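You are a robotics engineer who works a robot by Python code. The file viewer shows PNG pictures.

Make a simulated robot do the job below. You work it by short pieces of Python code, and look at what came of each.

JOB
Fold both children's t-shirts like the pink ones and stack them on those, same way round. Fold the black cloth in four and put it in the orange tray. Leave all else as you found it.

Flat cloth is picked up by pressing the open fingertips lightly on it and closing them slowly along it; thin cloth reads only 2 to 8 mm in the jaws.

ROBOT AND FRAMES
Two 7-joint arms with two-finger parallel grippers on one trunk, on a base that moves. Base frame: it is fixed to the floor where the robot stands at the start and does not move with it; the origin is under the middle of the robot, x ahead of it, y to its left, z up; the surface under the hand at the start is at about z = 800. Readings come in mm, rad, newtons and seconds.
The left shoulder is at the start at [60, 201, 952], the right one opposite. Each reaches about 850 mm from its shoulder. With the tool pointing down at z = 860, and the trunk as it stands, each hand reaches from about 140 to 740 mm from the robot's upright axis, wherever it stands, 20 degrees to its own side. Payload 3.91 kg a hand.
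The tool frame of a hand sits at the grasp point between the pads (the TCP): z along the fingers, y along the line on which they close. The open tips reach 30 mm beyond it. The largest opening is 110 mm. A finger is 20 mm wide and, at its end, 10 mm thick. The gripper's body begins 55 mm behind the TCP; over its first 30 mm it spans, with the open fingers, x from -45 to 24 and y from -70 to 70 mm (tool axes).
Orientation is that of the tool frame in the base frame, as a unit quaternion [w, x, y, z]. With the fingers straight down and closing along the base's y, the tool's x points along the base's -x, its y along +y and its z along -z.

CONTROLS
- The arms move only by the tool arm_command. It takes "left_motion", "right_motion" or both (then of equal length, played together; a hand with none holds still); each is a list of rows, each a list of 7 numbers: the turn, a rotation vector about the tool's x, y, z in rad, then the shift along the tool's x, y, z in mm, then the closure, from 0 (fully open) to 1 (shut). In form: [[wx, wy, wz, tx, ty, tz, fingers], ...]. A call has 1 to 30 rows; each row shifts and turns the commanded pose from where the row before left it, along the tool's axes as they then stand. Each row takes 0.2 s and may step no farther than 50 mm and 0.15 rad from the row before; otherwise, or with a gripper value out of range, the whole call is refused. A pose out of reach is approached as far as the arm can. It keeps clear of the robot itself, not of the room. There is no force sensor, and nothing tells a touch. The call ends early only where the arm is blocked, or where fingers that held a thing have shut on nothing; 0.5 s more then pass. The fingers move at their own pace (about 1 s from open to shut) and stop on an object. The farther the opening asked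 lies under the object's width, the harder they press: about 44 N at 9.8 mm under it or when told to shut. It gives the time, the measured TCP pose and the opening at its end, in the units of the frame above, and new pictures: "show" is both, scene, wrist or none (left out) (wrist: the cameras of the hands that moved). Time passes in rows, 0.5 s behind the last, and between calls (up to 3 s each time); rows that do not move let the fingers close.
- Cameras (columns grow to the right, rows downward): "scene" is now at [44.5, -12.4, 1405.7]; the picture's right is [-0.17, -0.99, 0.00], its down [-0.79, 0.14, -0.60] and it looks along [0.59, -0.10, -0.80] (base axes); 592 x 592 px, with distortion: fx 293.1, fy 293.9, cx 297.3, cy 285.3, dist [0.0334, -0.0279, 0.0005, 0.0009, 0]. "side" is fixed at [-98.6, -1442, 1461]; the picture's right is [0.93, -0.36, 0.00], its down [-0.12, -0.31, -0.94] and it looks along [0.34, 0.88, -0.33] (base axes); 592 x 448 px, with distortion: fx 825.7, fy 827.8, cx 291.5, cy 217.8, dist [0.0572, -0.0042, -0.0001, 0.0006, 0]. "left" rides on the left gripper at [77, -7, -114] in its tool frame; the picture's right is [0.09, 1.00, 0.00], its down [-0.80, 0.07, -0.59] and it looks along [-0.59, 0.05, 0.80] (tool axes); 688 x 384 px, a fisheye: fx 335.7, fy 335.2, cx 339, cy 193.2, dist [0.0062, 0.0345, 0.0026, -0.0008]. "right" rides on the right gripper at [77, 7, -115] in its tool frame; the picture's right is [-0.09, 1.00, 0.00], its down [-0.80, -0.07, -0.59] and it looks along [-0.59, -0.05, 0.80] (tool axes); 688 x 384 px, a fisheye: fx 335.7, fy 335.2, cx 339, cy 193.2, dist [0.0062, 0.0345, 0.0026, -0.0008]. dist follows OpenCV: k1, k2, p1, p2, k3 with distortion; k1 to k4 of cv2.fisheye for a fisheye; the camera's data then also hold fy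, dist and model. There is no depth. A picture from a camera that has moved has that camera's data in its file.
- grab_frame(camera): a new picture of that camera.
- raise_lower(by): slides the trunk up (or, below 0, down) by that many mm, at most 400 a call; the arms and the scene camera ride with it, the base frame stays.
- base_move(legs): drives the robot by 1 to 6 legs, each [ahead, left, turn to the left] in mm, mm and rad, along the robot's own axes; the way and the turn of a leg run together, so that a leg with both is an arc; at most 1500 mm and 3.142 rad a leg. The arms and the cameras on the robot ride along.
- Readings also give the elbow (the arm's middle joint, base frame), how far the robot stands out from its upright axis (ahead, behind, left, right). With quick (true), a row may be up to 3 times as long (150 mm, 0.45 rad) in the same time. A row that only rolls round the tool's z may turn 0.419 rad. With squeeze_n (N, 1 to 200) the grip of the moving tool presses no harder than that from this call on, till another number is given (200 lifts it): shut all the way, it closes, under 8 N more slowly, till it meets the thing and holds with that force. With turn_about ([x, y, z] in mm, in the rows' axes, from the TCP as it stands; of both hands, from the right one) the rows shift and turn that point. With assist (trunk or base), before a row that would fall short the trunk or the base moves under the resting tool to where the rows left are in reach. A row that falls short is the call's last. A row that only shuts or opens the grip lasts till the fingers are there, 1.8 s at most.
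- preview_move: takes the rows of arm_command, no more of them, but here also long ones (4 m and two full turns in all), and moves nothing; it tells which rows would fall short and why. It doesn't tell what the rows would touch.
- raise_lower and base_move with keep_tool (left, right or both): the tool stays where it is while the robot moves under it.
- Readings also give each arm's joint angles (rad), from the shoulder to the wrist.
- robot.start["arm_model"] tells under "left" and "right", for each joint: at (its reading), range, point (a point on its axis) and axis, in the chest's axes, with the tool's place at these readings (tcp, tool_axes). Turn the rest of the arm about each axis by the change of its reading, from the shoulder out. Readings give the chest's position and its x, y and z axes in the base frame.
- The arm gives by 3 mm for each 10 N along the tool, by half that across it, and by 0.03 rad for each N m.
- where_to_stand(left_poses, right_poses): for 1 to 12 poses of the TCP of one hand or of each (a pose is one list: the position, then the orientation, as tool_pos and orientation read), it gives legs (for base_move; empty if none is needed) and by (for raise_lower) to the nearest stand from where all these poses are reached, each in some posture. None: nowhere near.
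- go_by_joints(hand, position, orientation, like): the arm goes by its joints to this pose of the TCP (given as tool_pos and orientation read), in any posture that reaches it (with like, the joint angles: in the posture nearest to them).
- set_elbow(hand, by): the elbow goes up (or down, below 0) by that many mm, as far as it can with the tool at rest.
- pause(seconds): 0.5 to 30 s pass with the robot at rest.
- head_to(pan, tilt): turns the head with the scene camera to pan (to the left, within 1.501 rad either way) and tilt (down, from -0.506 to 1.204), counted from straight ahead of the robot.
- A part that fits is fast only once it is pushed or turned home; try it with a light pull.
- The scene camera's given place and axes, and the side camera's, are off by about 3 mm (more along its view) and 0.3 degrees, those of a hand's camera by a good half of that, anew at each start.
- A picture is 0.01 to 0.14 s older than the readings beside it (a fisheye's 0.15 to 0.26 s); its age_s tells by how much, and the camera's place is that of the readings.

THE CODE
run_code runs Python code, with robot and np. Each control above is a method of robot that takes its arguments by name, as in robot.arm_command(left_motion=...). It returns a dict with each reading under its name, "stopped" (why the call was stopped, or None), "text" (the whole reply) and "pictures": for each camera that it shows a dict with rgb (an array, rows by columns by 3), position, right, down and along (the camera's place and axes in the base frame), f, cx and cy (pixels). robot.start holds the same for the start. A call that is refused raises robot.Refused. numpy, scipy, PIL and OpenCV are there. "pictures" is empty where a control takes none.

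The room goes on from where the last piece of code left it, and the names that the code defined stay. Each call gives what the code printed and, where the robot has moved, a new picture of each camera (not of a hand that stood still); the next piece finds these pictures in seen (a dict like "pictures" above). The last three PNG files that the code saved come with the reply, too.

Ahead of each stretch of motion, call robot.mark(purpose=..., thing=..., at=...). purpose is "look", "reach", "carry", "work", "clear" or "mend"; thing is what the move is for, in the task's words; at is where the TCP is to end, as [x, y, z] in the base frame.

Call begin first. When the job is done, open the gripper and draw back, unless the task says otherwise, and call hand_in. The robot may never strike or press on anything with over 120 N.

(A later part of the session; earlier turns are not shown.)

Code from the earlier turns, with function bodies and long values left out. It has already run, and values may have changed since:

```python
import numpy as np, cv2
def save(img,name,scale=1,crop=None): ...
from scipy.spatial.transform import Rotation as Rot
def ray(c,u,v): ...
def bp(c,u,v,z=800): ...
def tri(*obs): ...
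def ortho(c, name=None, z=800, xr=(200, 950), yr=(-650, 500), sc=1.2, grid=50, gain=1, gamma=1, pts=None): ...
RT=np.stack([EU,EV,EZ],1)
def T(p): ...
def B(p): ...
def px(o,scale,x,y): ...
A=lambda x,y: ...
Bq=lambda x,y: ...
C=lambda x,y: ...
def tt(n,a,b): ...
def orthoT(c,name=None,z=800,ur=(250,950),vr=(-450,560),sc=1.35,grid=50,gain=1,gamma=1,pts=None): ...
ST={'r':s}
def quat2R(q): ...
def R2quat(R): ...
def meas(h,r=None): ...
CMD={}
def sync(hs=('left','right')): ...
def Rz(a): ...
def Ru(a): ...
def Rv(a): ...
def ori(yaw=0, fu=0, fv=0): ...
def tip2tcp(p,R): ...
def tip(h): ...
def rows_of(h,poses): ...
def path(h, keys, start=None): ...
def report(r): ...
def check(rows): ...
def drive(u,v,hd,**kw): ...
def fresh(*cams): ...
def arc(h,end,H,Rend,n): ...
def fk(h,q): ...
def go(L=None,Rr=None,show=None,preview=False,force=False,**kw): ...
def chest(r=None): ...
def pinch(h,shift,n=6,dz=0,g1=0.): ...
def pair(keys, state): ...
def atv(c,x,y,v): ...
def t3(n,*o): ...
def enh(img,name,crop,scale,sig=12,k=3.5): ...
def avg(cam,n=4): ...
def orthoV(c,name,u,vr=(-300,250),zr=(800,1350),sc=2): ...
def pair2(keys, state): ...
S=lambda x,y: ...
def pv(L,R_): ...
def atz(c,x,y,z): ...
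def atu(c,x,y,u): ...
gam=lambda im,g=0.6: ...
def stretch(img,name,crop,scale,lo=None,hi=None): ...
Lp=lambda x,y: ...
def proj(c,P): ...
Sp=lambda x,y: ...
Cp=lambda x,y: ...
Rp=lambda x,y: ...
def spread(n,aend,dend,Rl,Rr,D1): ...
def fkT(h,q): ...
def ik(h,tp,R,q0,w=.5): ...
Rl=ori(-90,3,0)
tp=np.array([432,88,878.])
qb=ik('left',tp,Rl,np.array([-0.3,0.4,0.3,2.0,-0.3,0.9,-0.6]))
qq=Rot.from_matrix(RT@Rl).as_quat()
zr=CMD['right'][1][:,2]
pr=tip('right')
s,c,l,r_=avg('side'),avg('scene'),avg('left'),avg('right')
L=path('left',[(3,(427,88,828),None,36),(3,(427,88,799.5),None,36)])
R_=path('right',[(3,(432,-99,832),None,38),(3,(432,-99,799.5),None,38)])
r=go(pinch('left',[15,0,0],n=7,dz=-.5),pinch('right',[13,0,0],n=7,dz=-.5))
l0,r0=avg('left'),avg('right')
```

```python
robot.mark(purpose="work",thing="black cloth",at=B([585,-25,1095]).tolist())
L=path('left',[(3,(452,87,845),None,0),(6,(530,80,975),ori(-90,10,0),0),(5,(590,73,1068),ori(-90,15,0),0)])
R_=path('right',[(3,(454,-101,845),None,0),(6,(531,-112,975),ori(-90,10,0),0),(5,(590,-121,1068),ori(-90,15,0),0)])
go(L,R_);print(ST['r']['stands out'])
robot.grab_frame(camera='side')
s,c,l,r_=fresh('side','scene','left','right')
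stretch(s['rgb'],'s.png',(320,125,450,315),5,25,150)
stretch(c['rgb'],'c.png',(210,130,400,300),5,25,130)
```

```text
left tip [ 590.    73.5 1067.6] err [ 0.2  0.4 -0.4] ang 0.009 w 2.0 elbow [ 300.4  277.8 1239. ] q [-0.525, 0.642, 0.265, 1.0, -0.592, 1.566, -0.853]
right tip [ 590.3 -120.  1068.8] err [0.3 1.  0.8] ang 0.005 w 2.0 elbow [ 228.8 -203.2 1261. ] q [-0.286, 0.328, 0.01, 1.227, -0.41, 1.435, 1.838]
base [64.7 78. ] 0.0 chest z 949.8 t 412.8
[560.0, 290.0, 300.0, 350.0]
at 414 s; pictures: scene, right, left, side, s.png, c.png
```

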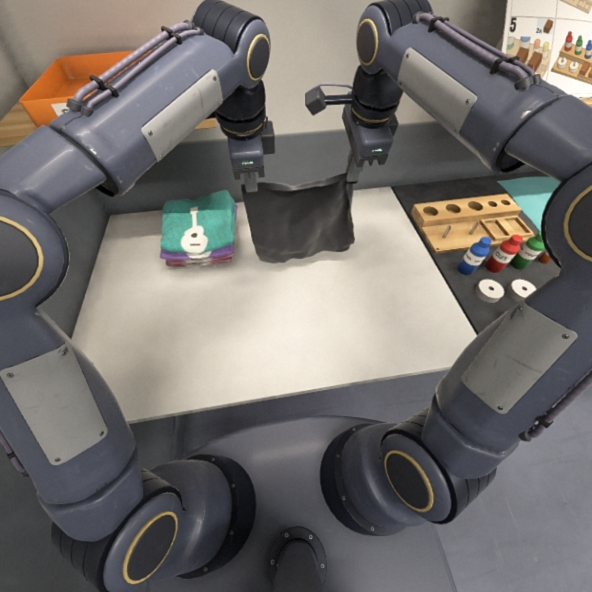

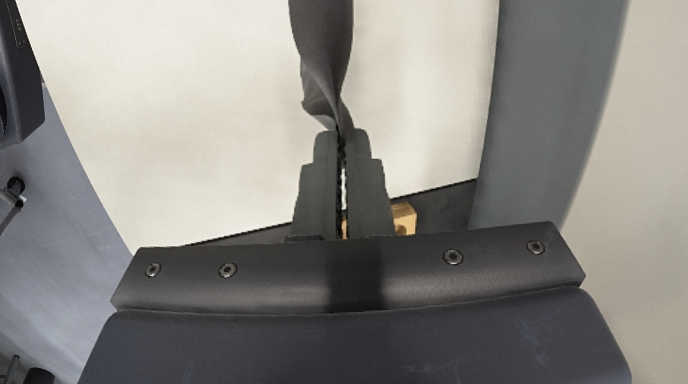

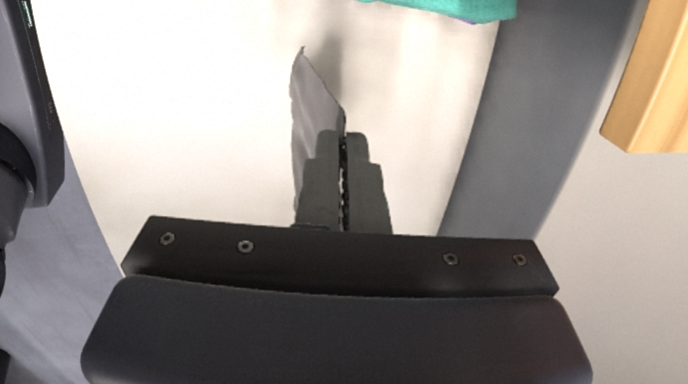

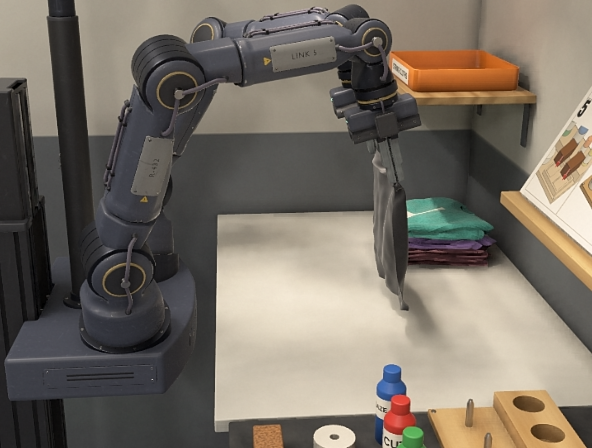

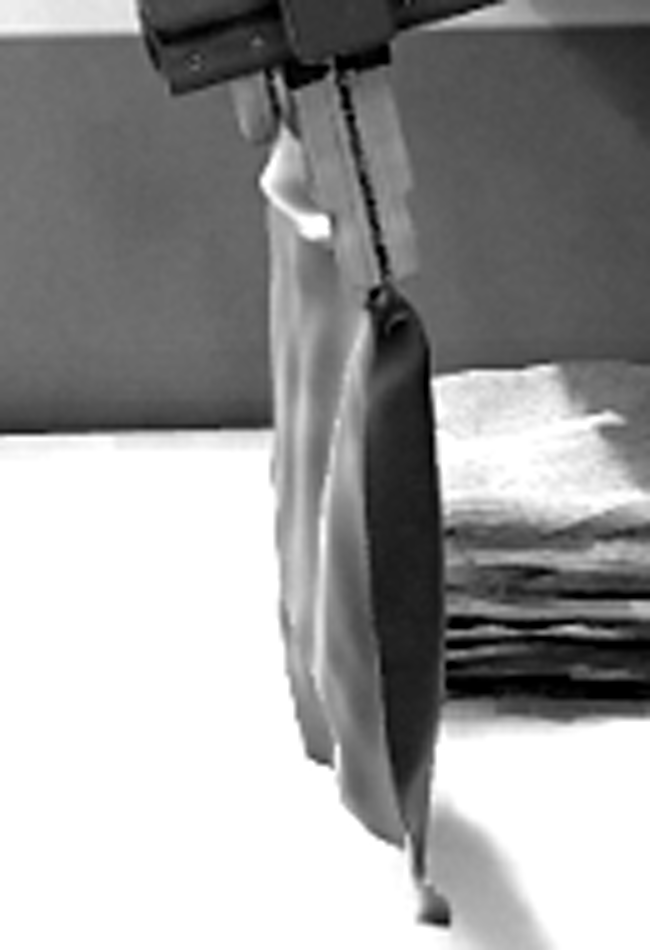

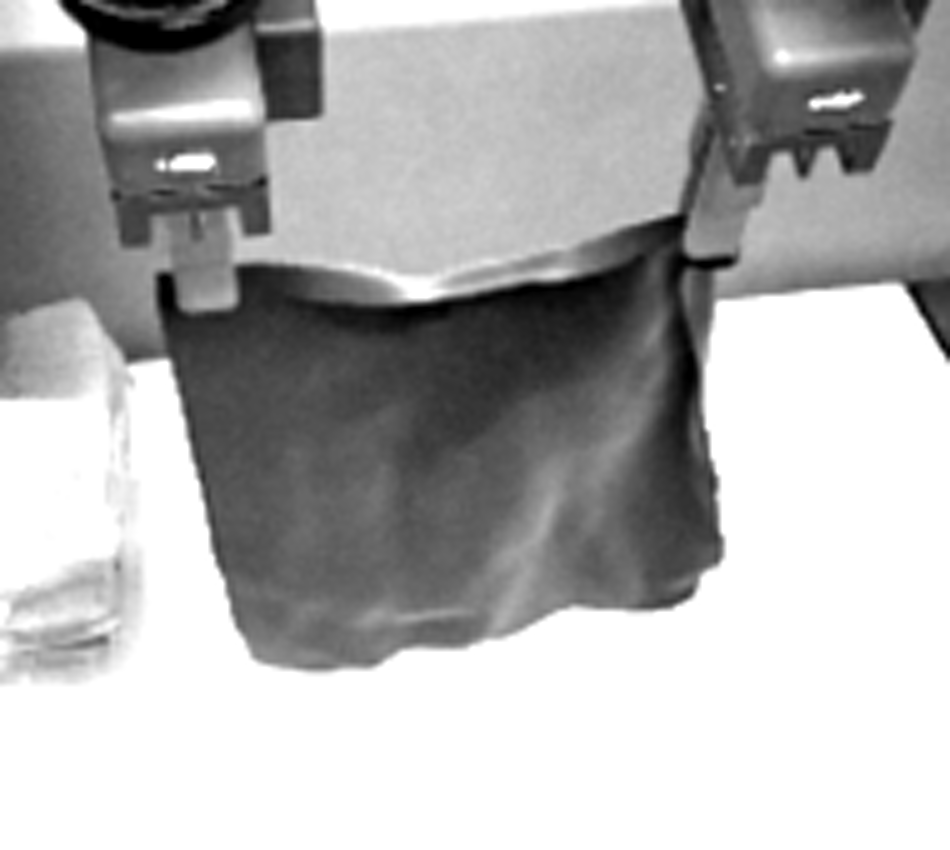

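```python
s,c,l,r_=fresh('side','scene','left','right')
s,c,l,r_=avg('side'),avg('scene'),avg('left'),avg('right')
stretch(s['rgb'],'s.png',(355,140,425,320),5.5,25,150)
stretch(c['rgb'],'c.png',(230,160,370,275),7,25,120)
stretch(l['rgb'],'l.png',(270,30,390,170),7,40,170)
```

```text
at 415 s; pictures: s.png, c.png, l.png
```

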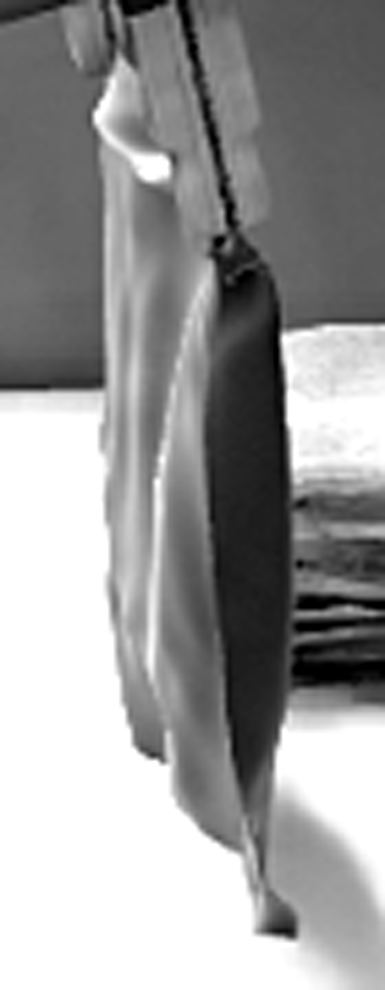

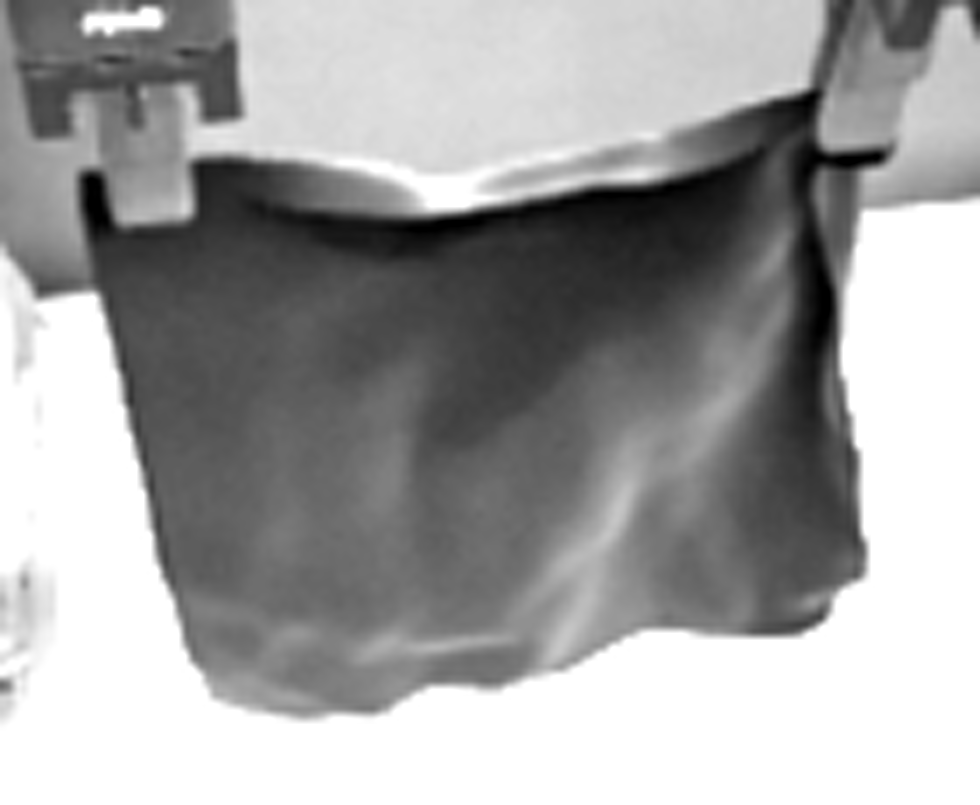

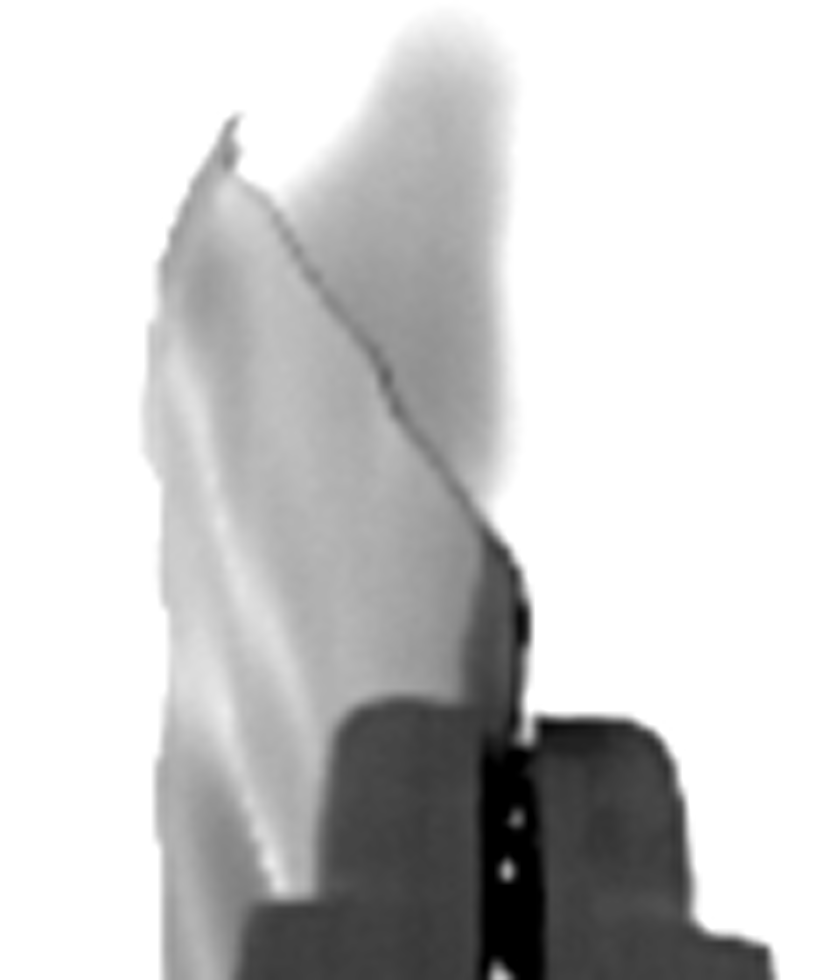

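```python
Sp=lambda x,y:(s,355+x/5.5,140+y/5.5); Cp=lambda x,y:(c,230+x/7,160+y/7); Lp=lambda x,y:(l,270+x/7,30+y/7)
t3('F',Cp(212,697),Lp(240,115))
t3('F s',Cp(212,697),Sp(140,752))
t3('P',Cp(865,572),Sp(296,936))
t3('P2',Cp(828,620),Sp(256,932))
t3('sag',Cp(435,208),Sp(140,172))
print('top left',atu(*Cp(80,175),588),atu(*Cp(195,160),588),'top right',atu(*Cp(815,92),590),atu(*Cp(888,152),590))
```

```text
F [611.1  73.9 848.4] [0.3, 0.3]
F s [619.8  72.1 819.7] [13.1, 13.1]
P [ 615.3 -170.8  857.7] [5.3, 5.3]
P2 [ 604.9 -154.4  849.6] [2.8, 2.8]
sag [ 589.2   -8.  1053.5] [4.2, 4.2]
top left [ 588.    86.7 1080.9] [ 588.    56.5 1081.9] top right [ 590.  -112.  1081.5] [ 590.  -136.2 1060.2]
at 415 s; pictures: none, as the robot has not moved
```

```python
robot.mark(purpose="work",thing="black cloth",at=B([415,-35,885]).tolist())
def both(keys):
    L=path('left',[(n,(u,vl,z),ori(-90,fu,0),g) for n,u,vl,vr,z,fu,g in keys]);R_=path('right',[(n,(u,vr,z),ori(-90,fu,0),g) for n,u,vl,vr,z,fu,g in keys]);return L,R_
L,R_=both([(3,572,70,-127,1022,15,0),(3,528,67,-131,975,15,0),(4,465,65,-133,908,15,0),(4,412,65,-133,856,15,0)])
go(L,R_)
s,c,l,r_=avg('side'),avg('scene'),avg('left'),avg('right')
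stretch(s['rgb'],'s.png',(255,240,445,345),6,40,170)
orthoT(c,'oc.png',z=803,ur=(380,720),vr=(-220,150),sc=2.7,grid=20,gamma=.6)
```

```text
left tip [412.3  65.  855.6] err [ 0.2 -0.1 -0.4] ang 0.003 w 2.0 elbow [ 248.  297. 1264.] q [-0.642, 0.473, 0.234, 2.046, -0.73, 0.873, -0.215]
right tip [ 411.9 -132.2  856. ] err [-0.1  0.8  0. ] ang 0.002 w 2.0 elbow [ 121.4 -238.6 1267. ] q [-0.218, -0.009, -0.058, 2.313, -0.6, 0.71, 2.119]
base [64.7 78. ] 0.0 chest z 949.9 t 418.1
at 418 s; pictures: scene, right, left, side, s.png, oc.png
```

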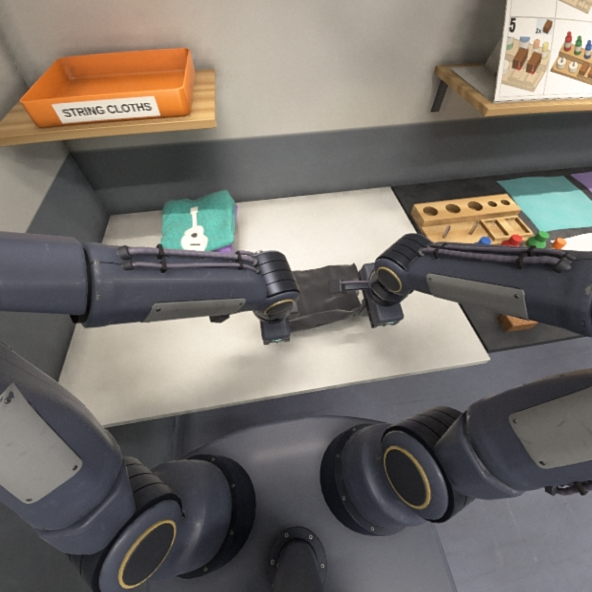

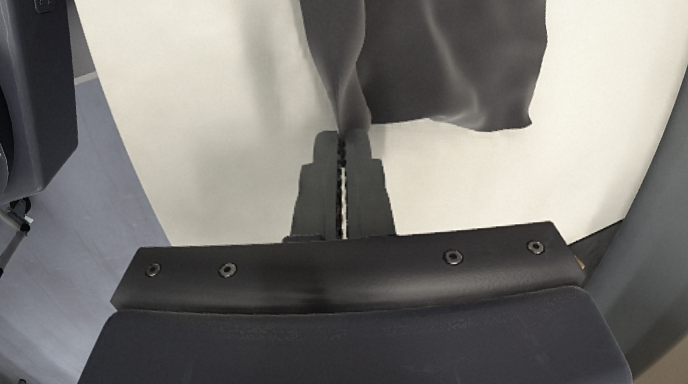

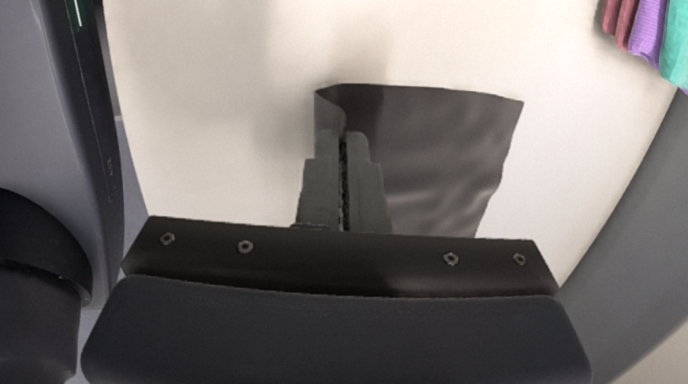

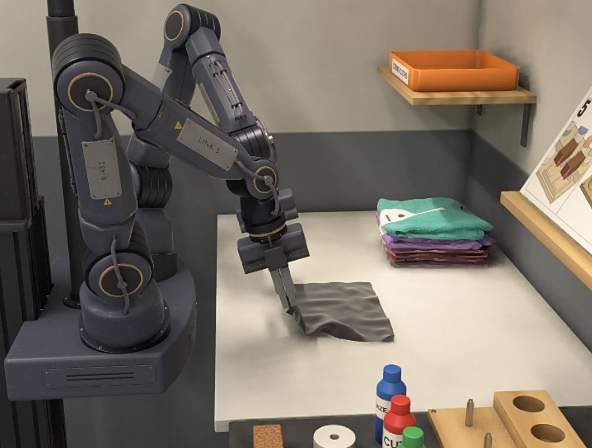

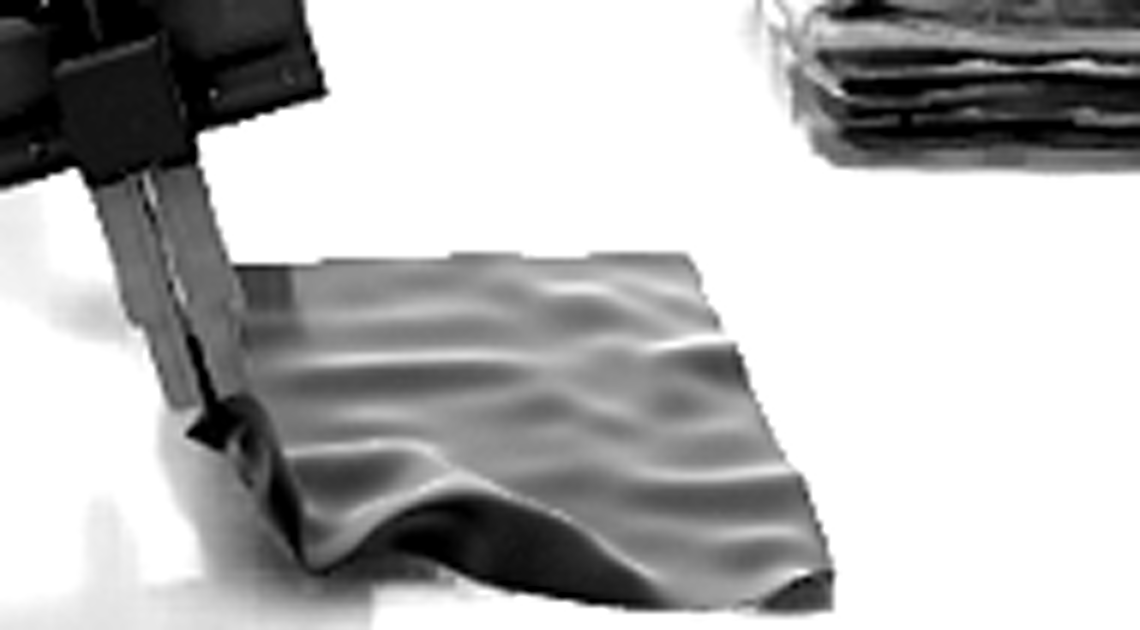

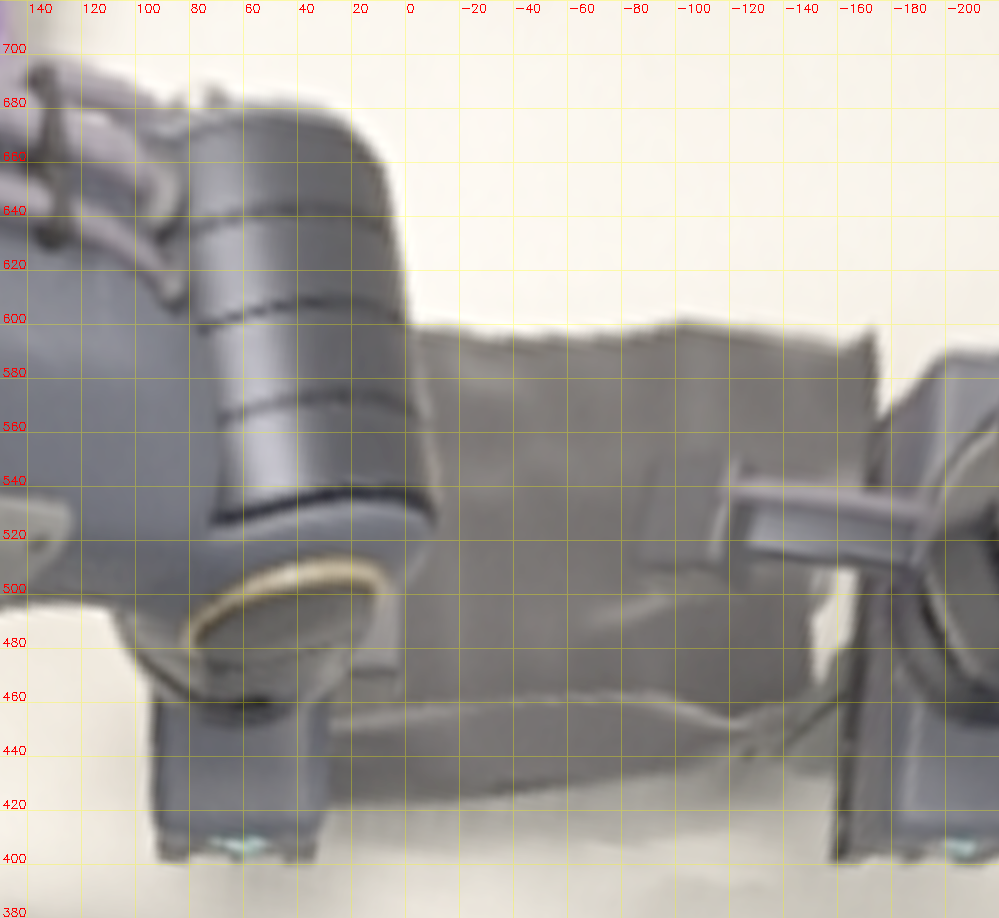

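```python
print('F',T(bp(l,523,101,802)),'left edge',T(bp(l,440,88,802)),T(bp(l,350,84,802)),'far edge',T(bp(l,500,180,802)),T(bp(l,475,235,802)))
print('P',T(bp(r_,531,124,803)),T(bp(r_,485,131,802)),T(bp(r_,430,119,815)),'far edge',T(bp(r_,546,40,803)),T(bp(r_,546,2,803)))
```

```text
F [583.8  72.  802. ] left edge [498.2  77.1 802. ] [432.6  77.7 802. ] far edge [591.   -8.1 802. ] [588.8 -78.3 802. ]
P [ 595.5 -173.5  803. ] [ 543.9 -172.9  802. ] [ 484.1 -148.   815. ] far edge [596.8 -99.2 803. ] [591.7 -69.3 803. ]
at 418 s; pictures: none, as the robot has not moved
```

```python
robot.mark(purpose="work",thing="black cloth",at=B([580,-42,850]).tolist())
L=path('left',[(5,(470,62,866),ori(-90,0,0),0),(4,(523,59,852),ori(-90,-16,0),0),(4,(556,58,826),ori(-90,-28,0),0)])
R_=path('right',[(5,(473,-136,866),ori(-90,0,0),0),(4,(528,-140,852),ori(-90,-16,0),0),(4,(562,-141,826),ori(-90,-28,0),0)])
go(L,R_)
s,c,l,r_=avg('side'),avg('scene'),avg('left'),avg('right')
stretch(s['rgb'],'s.png',(275,250,435,350),7,40,170)
orthoT(c,'oc.png',z=806,ur=(420,680),vr=(-220,130),sc=2.9,grid=20,gamma=.6)
```

```text
left tip [556.   58.  826.3] err [-0.  -0.1  0.3] ang 0.001 w 2.0 elbow [ 421.5  241.2 1108. ] q [-0.3, 1.159, 0.29, 0.876, -0.311, 1.728, -0.935]
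right tip [ 562.6 -140.2  826.1] err [0.6 0.8 0.1] ang 0.003 w 2.0 elbow [ 385.1 -178.6 1157. ] q [-0.068, 0.887, -0.086, 1.108, -0.246, 1.655, 1.695]
base [64.7 78. ] 0.0 chest z 949.9 t 421.2
at 421 s; pictures: scene, right, left, side, s.png, oc.png
```

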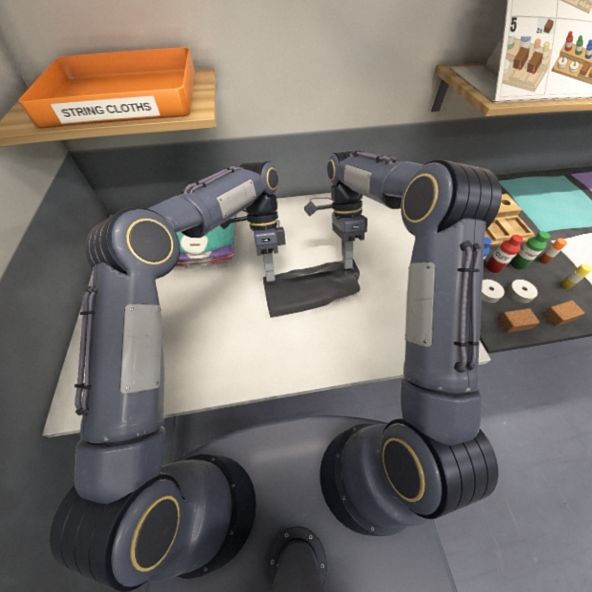

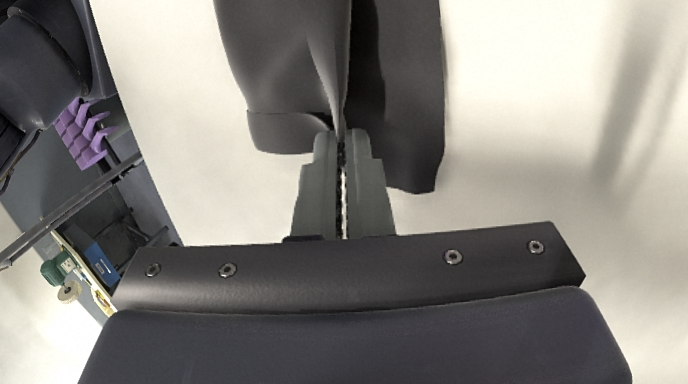

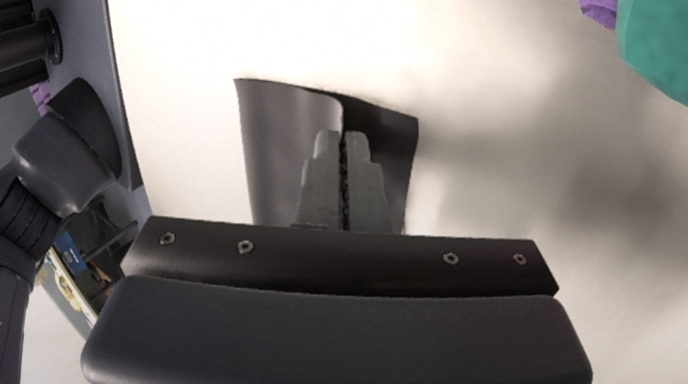

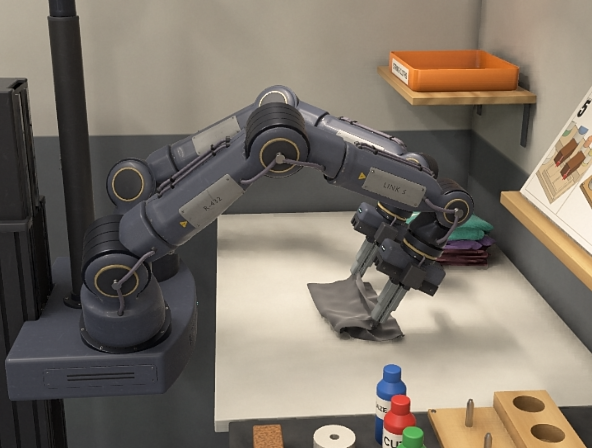

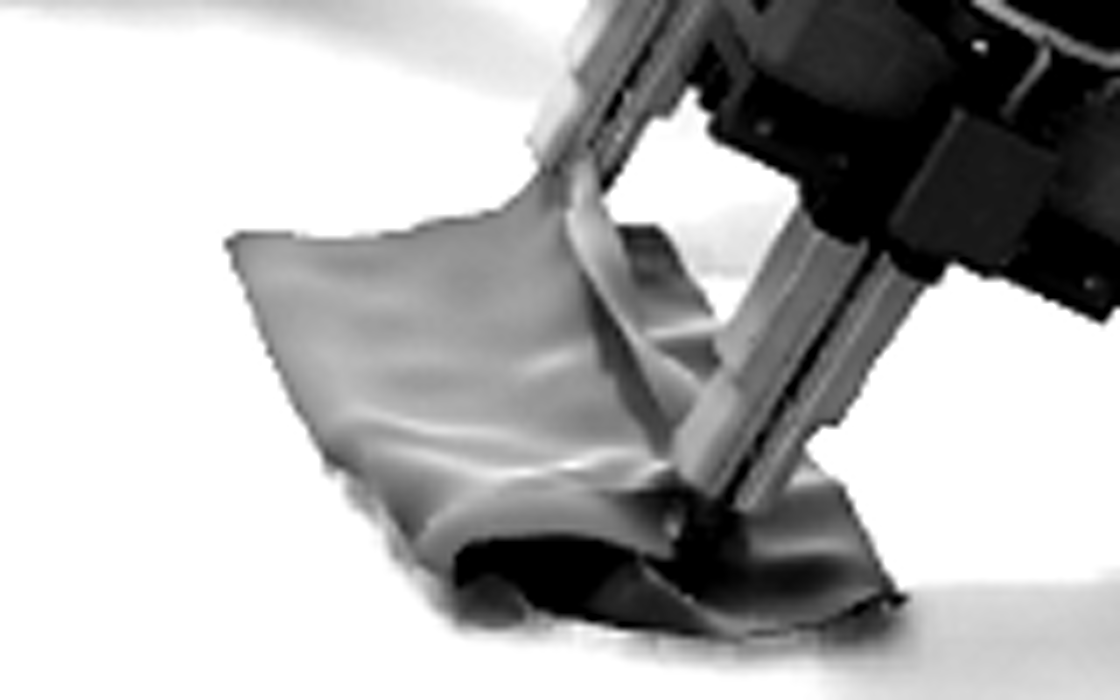

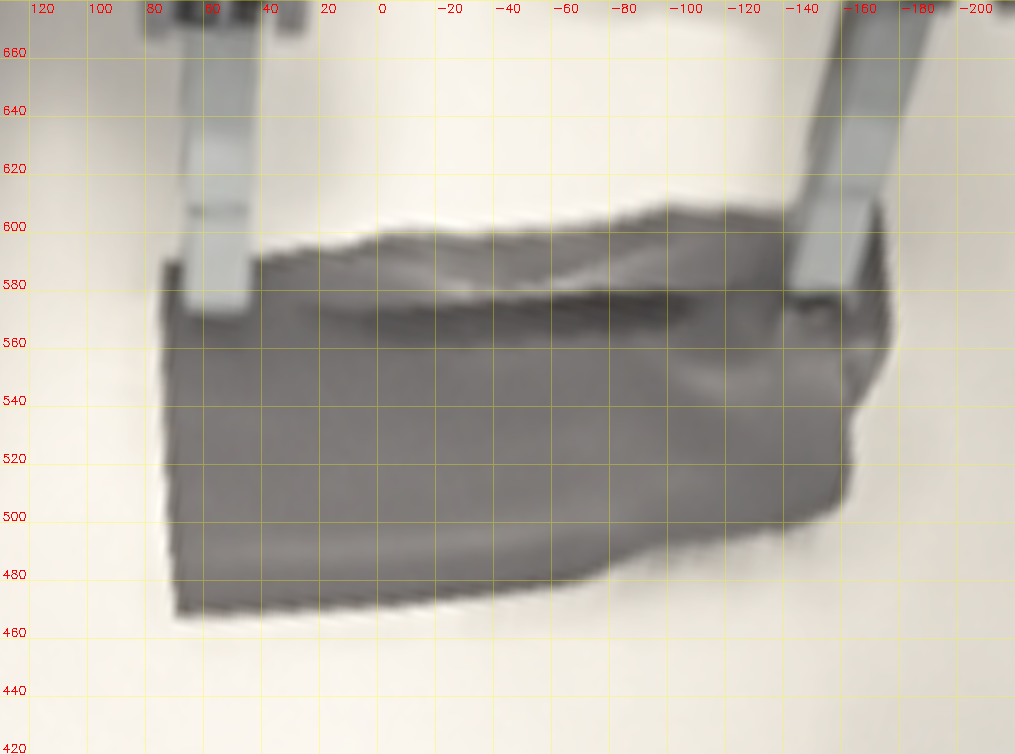

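```python
robot.mark(purpose="clear",thing="black cloth",at=B([545,58,900]).tolist())
L=path('left',[(2,(562,58,815),None,0),(3,(564,58,815),None,16),(3,(592,58,822),None,18),(3,(600,58,860),ori(-90,-20,0),24),(7,(545,75,895),ori(-40,-4,-3),36)])
R_=path('right',[(2,(574,-142,817),None,0),(3,(577,-142,817),None,16),(3,(606,-142,825),None,18),(3,(612,-144,862),ori(-90,-20,0),24),(7,(565,-170,895),ori(-40,-4,3),36)])
go(L,R_)
s,c,l,r_=avg('side'),avg('scene'),avg('left'),avg('right')
stretch(s['rgb'],'s.png',(285,260,425,355),8,40,170)
orthoT(c,'oc.png',z=806,ur=(420,680),vr=(-220,130),sc=2.9,grid=20,gamma=.6)
```

```text
left tip [545.1  75.3 895.4] err [0.2 0.4 0.4] ang 0.004 w 34.8 elbow [ 327.2  275.2 1222. ] q [-0.45, 0.726, 0.094, 1.347, -0.291, 1.297, -0.047]
right tip [ 565.2 -168.9  895.9] err [0.2 1.  0.9] ang 0.004 w 37.2 elbow [ 286.8 -234.3 1226. ] q [0.068, 0.501, 0.122, 1.422, -0.361, 1.321, 0.853]
base [64.7 78. ] 0.0 chest z 950.6 t 430.4
at 430 s; pictures: scene, right, left, side, s.png, oc.png
```

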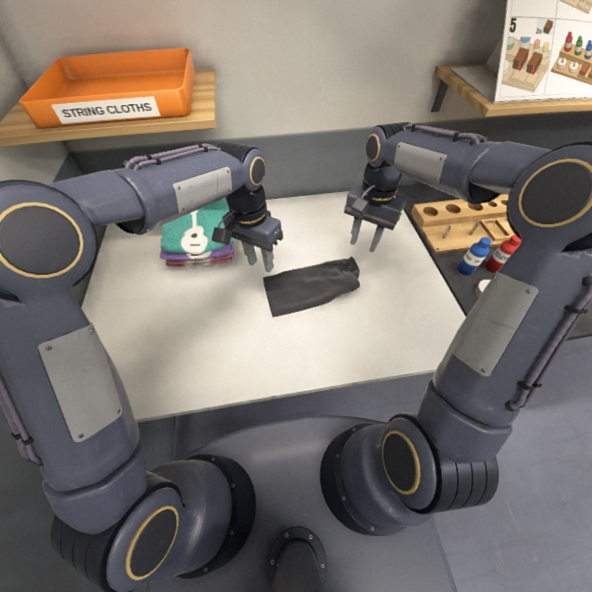

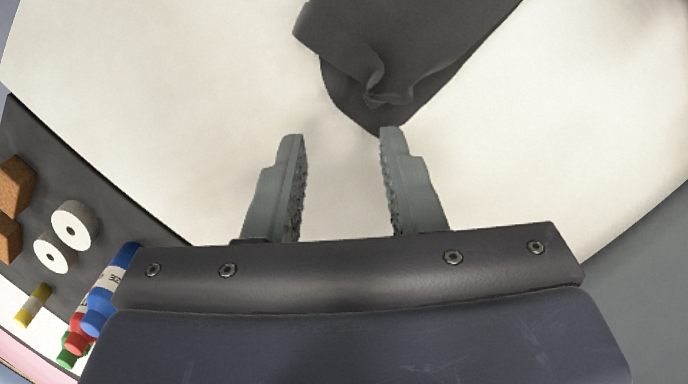

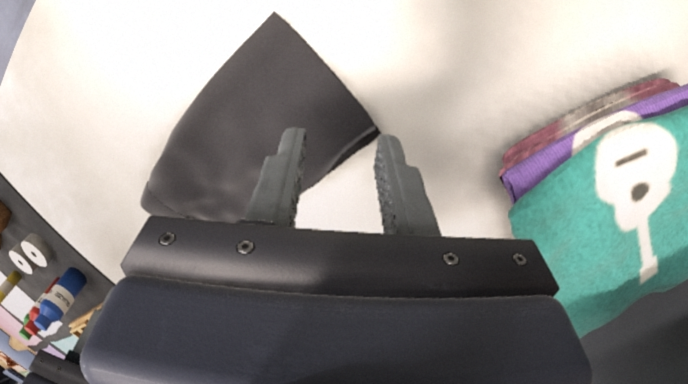

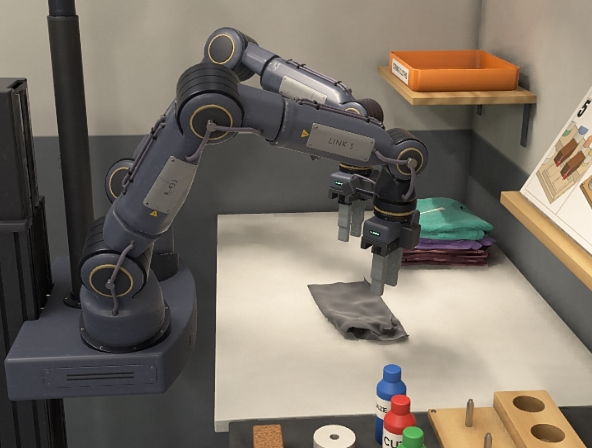

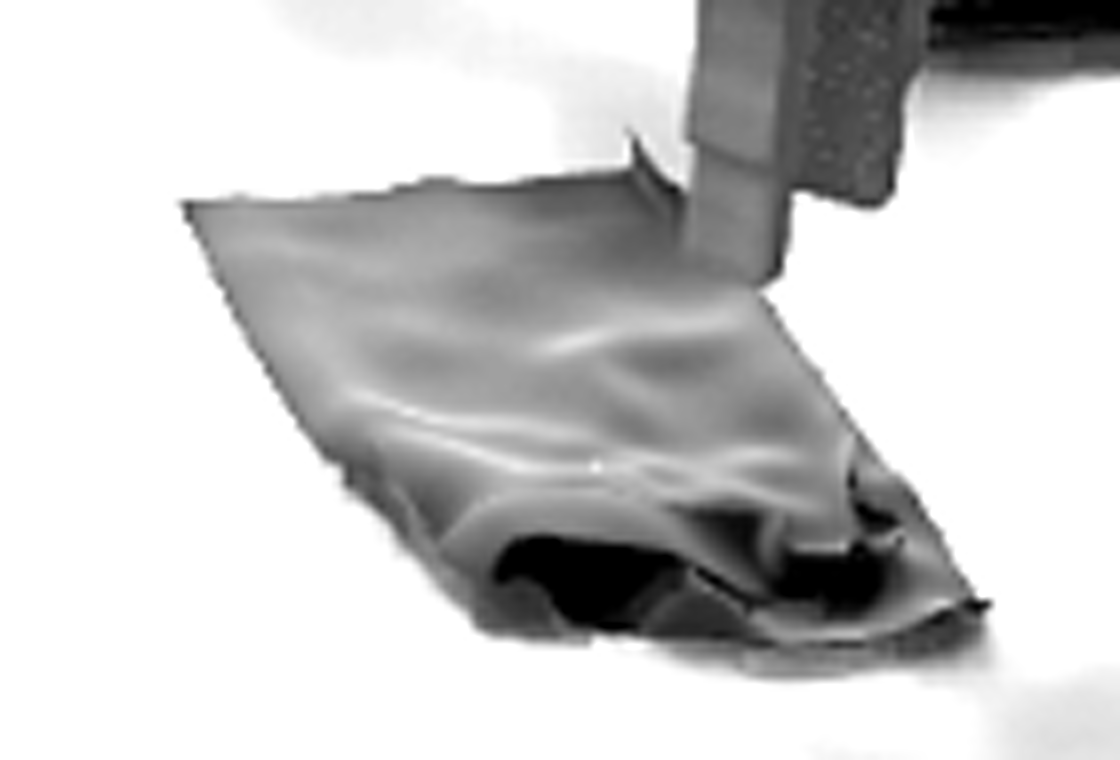

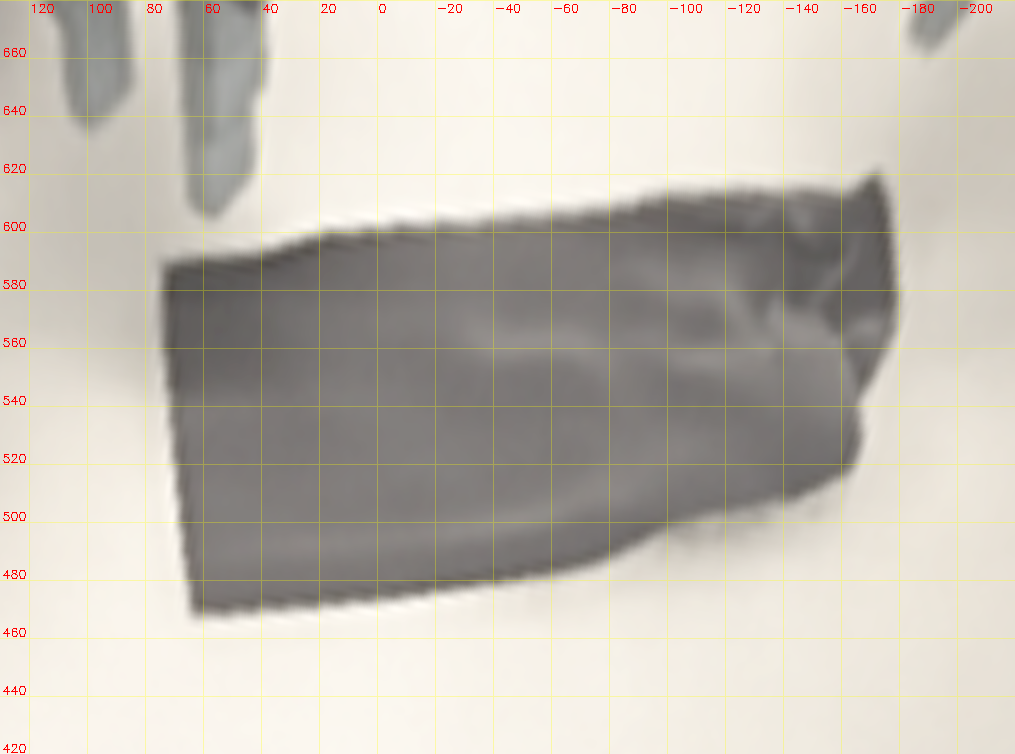

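```python
orthoT(r_,'or.png',z=808,ur=(470,640),vr=(-200,-30),sc=5,grid=10,gamma=.5)
orthoT(l,'ol.png',z=803,ur=(440,620),vr=(-80,100),sc=5,grid=10,gamma=.6)
stretch(r_['rgb'],'r.png',(280,0,470,145),6,50,130)
```

```text
at 430 s; pictures: or.png, ol.png, r.png
```

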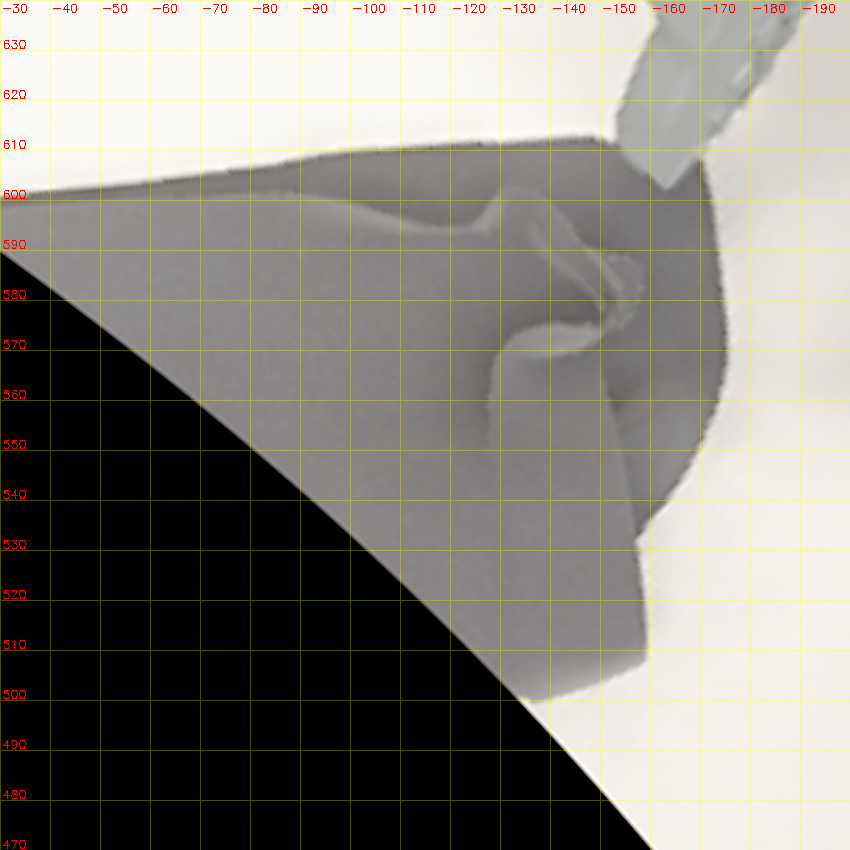

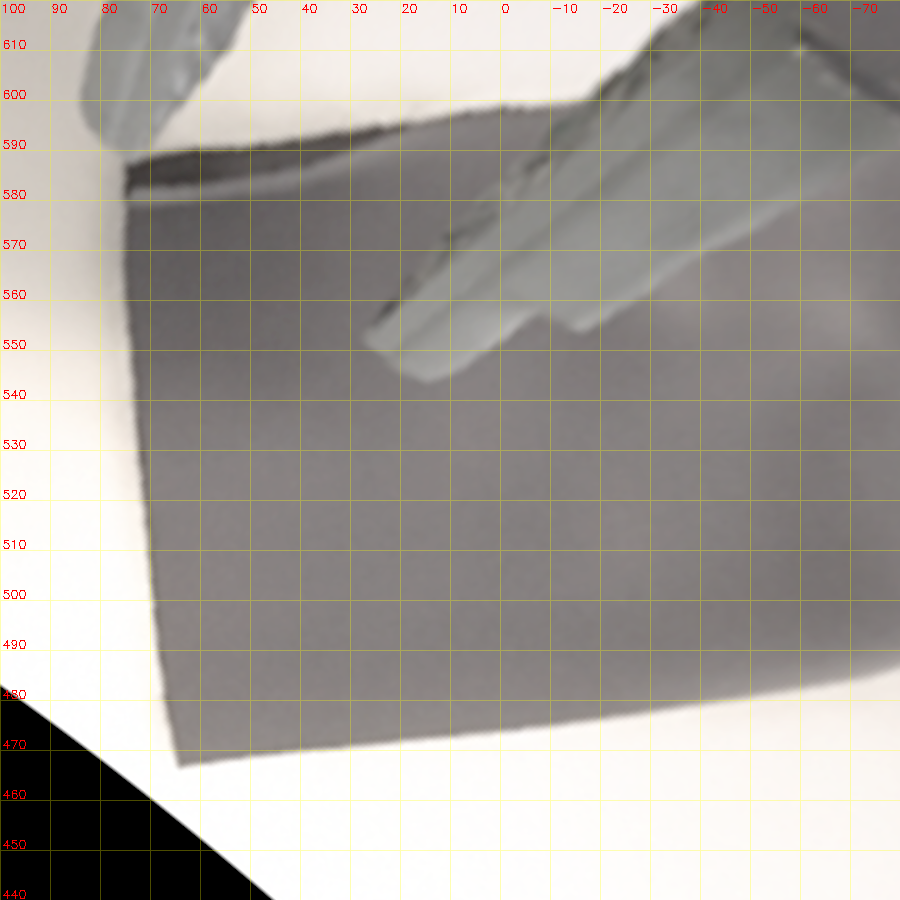

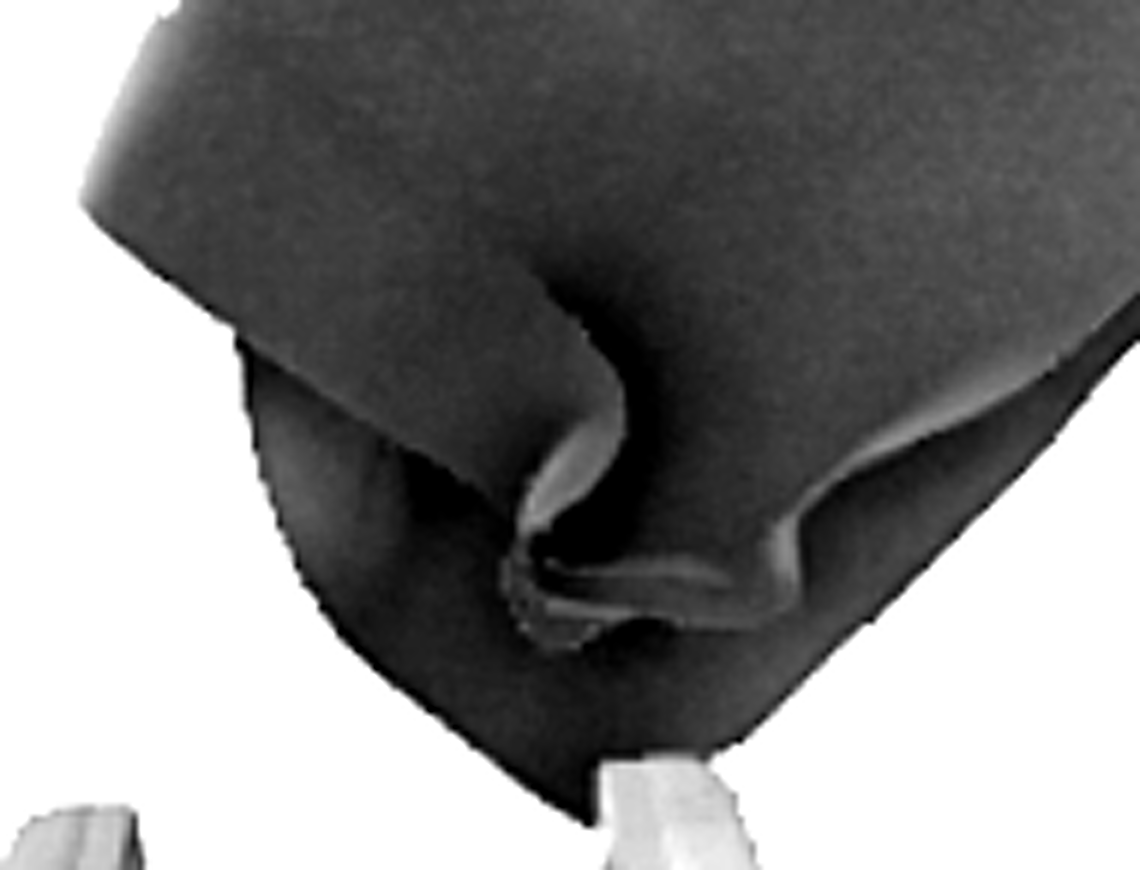

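```python
robot.mark(purpose="reach",thing="black cloth",at=B([528,58,830]).tolist())
RL0=Rz(4.3)@ori(0,0,-3);RR0=Rz(6)@ori(-90,0,42)
L=path('left',[(9,(528,59,835),RL0,32),(4,(528,59,799.6),None,32)])
R_=path('right',[(9,(521,-150,846),RR0,14),(4,(520,-142,808.5),None,14)])
go(L,R_)
s,c,l,r_=avg('side'),avg('scene'),avg('left'),avg('right')
save(np.vstack([gam(l['rgb'])[20:240,180:520],gam(r_['rgb'])[20:240,180:520]]),'w.png',2.4)
```

```text
left tip [528.3  59.  801. ] err [ 0.4 -0.1  1.4] ang 0.004 w 32.0 elbow [ 329.   233.1 1217. ] q [-0.588, 0.81, -0.113, 1.569, -0.227, 0.923, 0.733]
right tip [ 519.7 -140.8  809.9] err [-0.2  1.1  1.3] ang 0.006 w 12.8 elbow [ 297.2 -291.7 1187. ] q [0.424, 0.597, 0.098, 1.623, 0.307, 1.147, 0.977]
base [64.7 78. ] 0.0 chest z 950.8 t 433.4
at 433 s; pictures: scene, right, left, side, w.png
```

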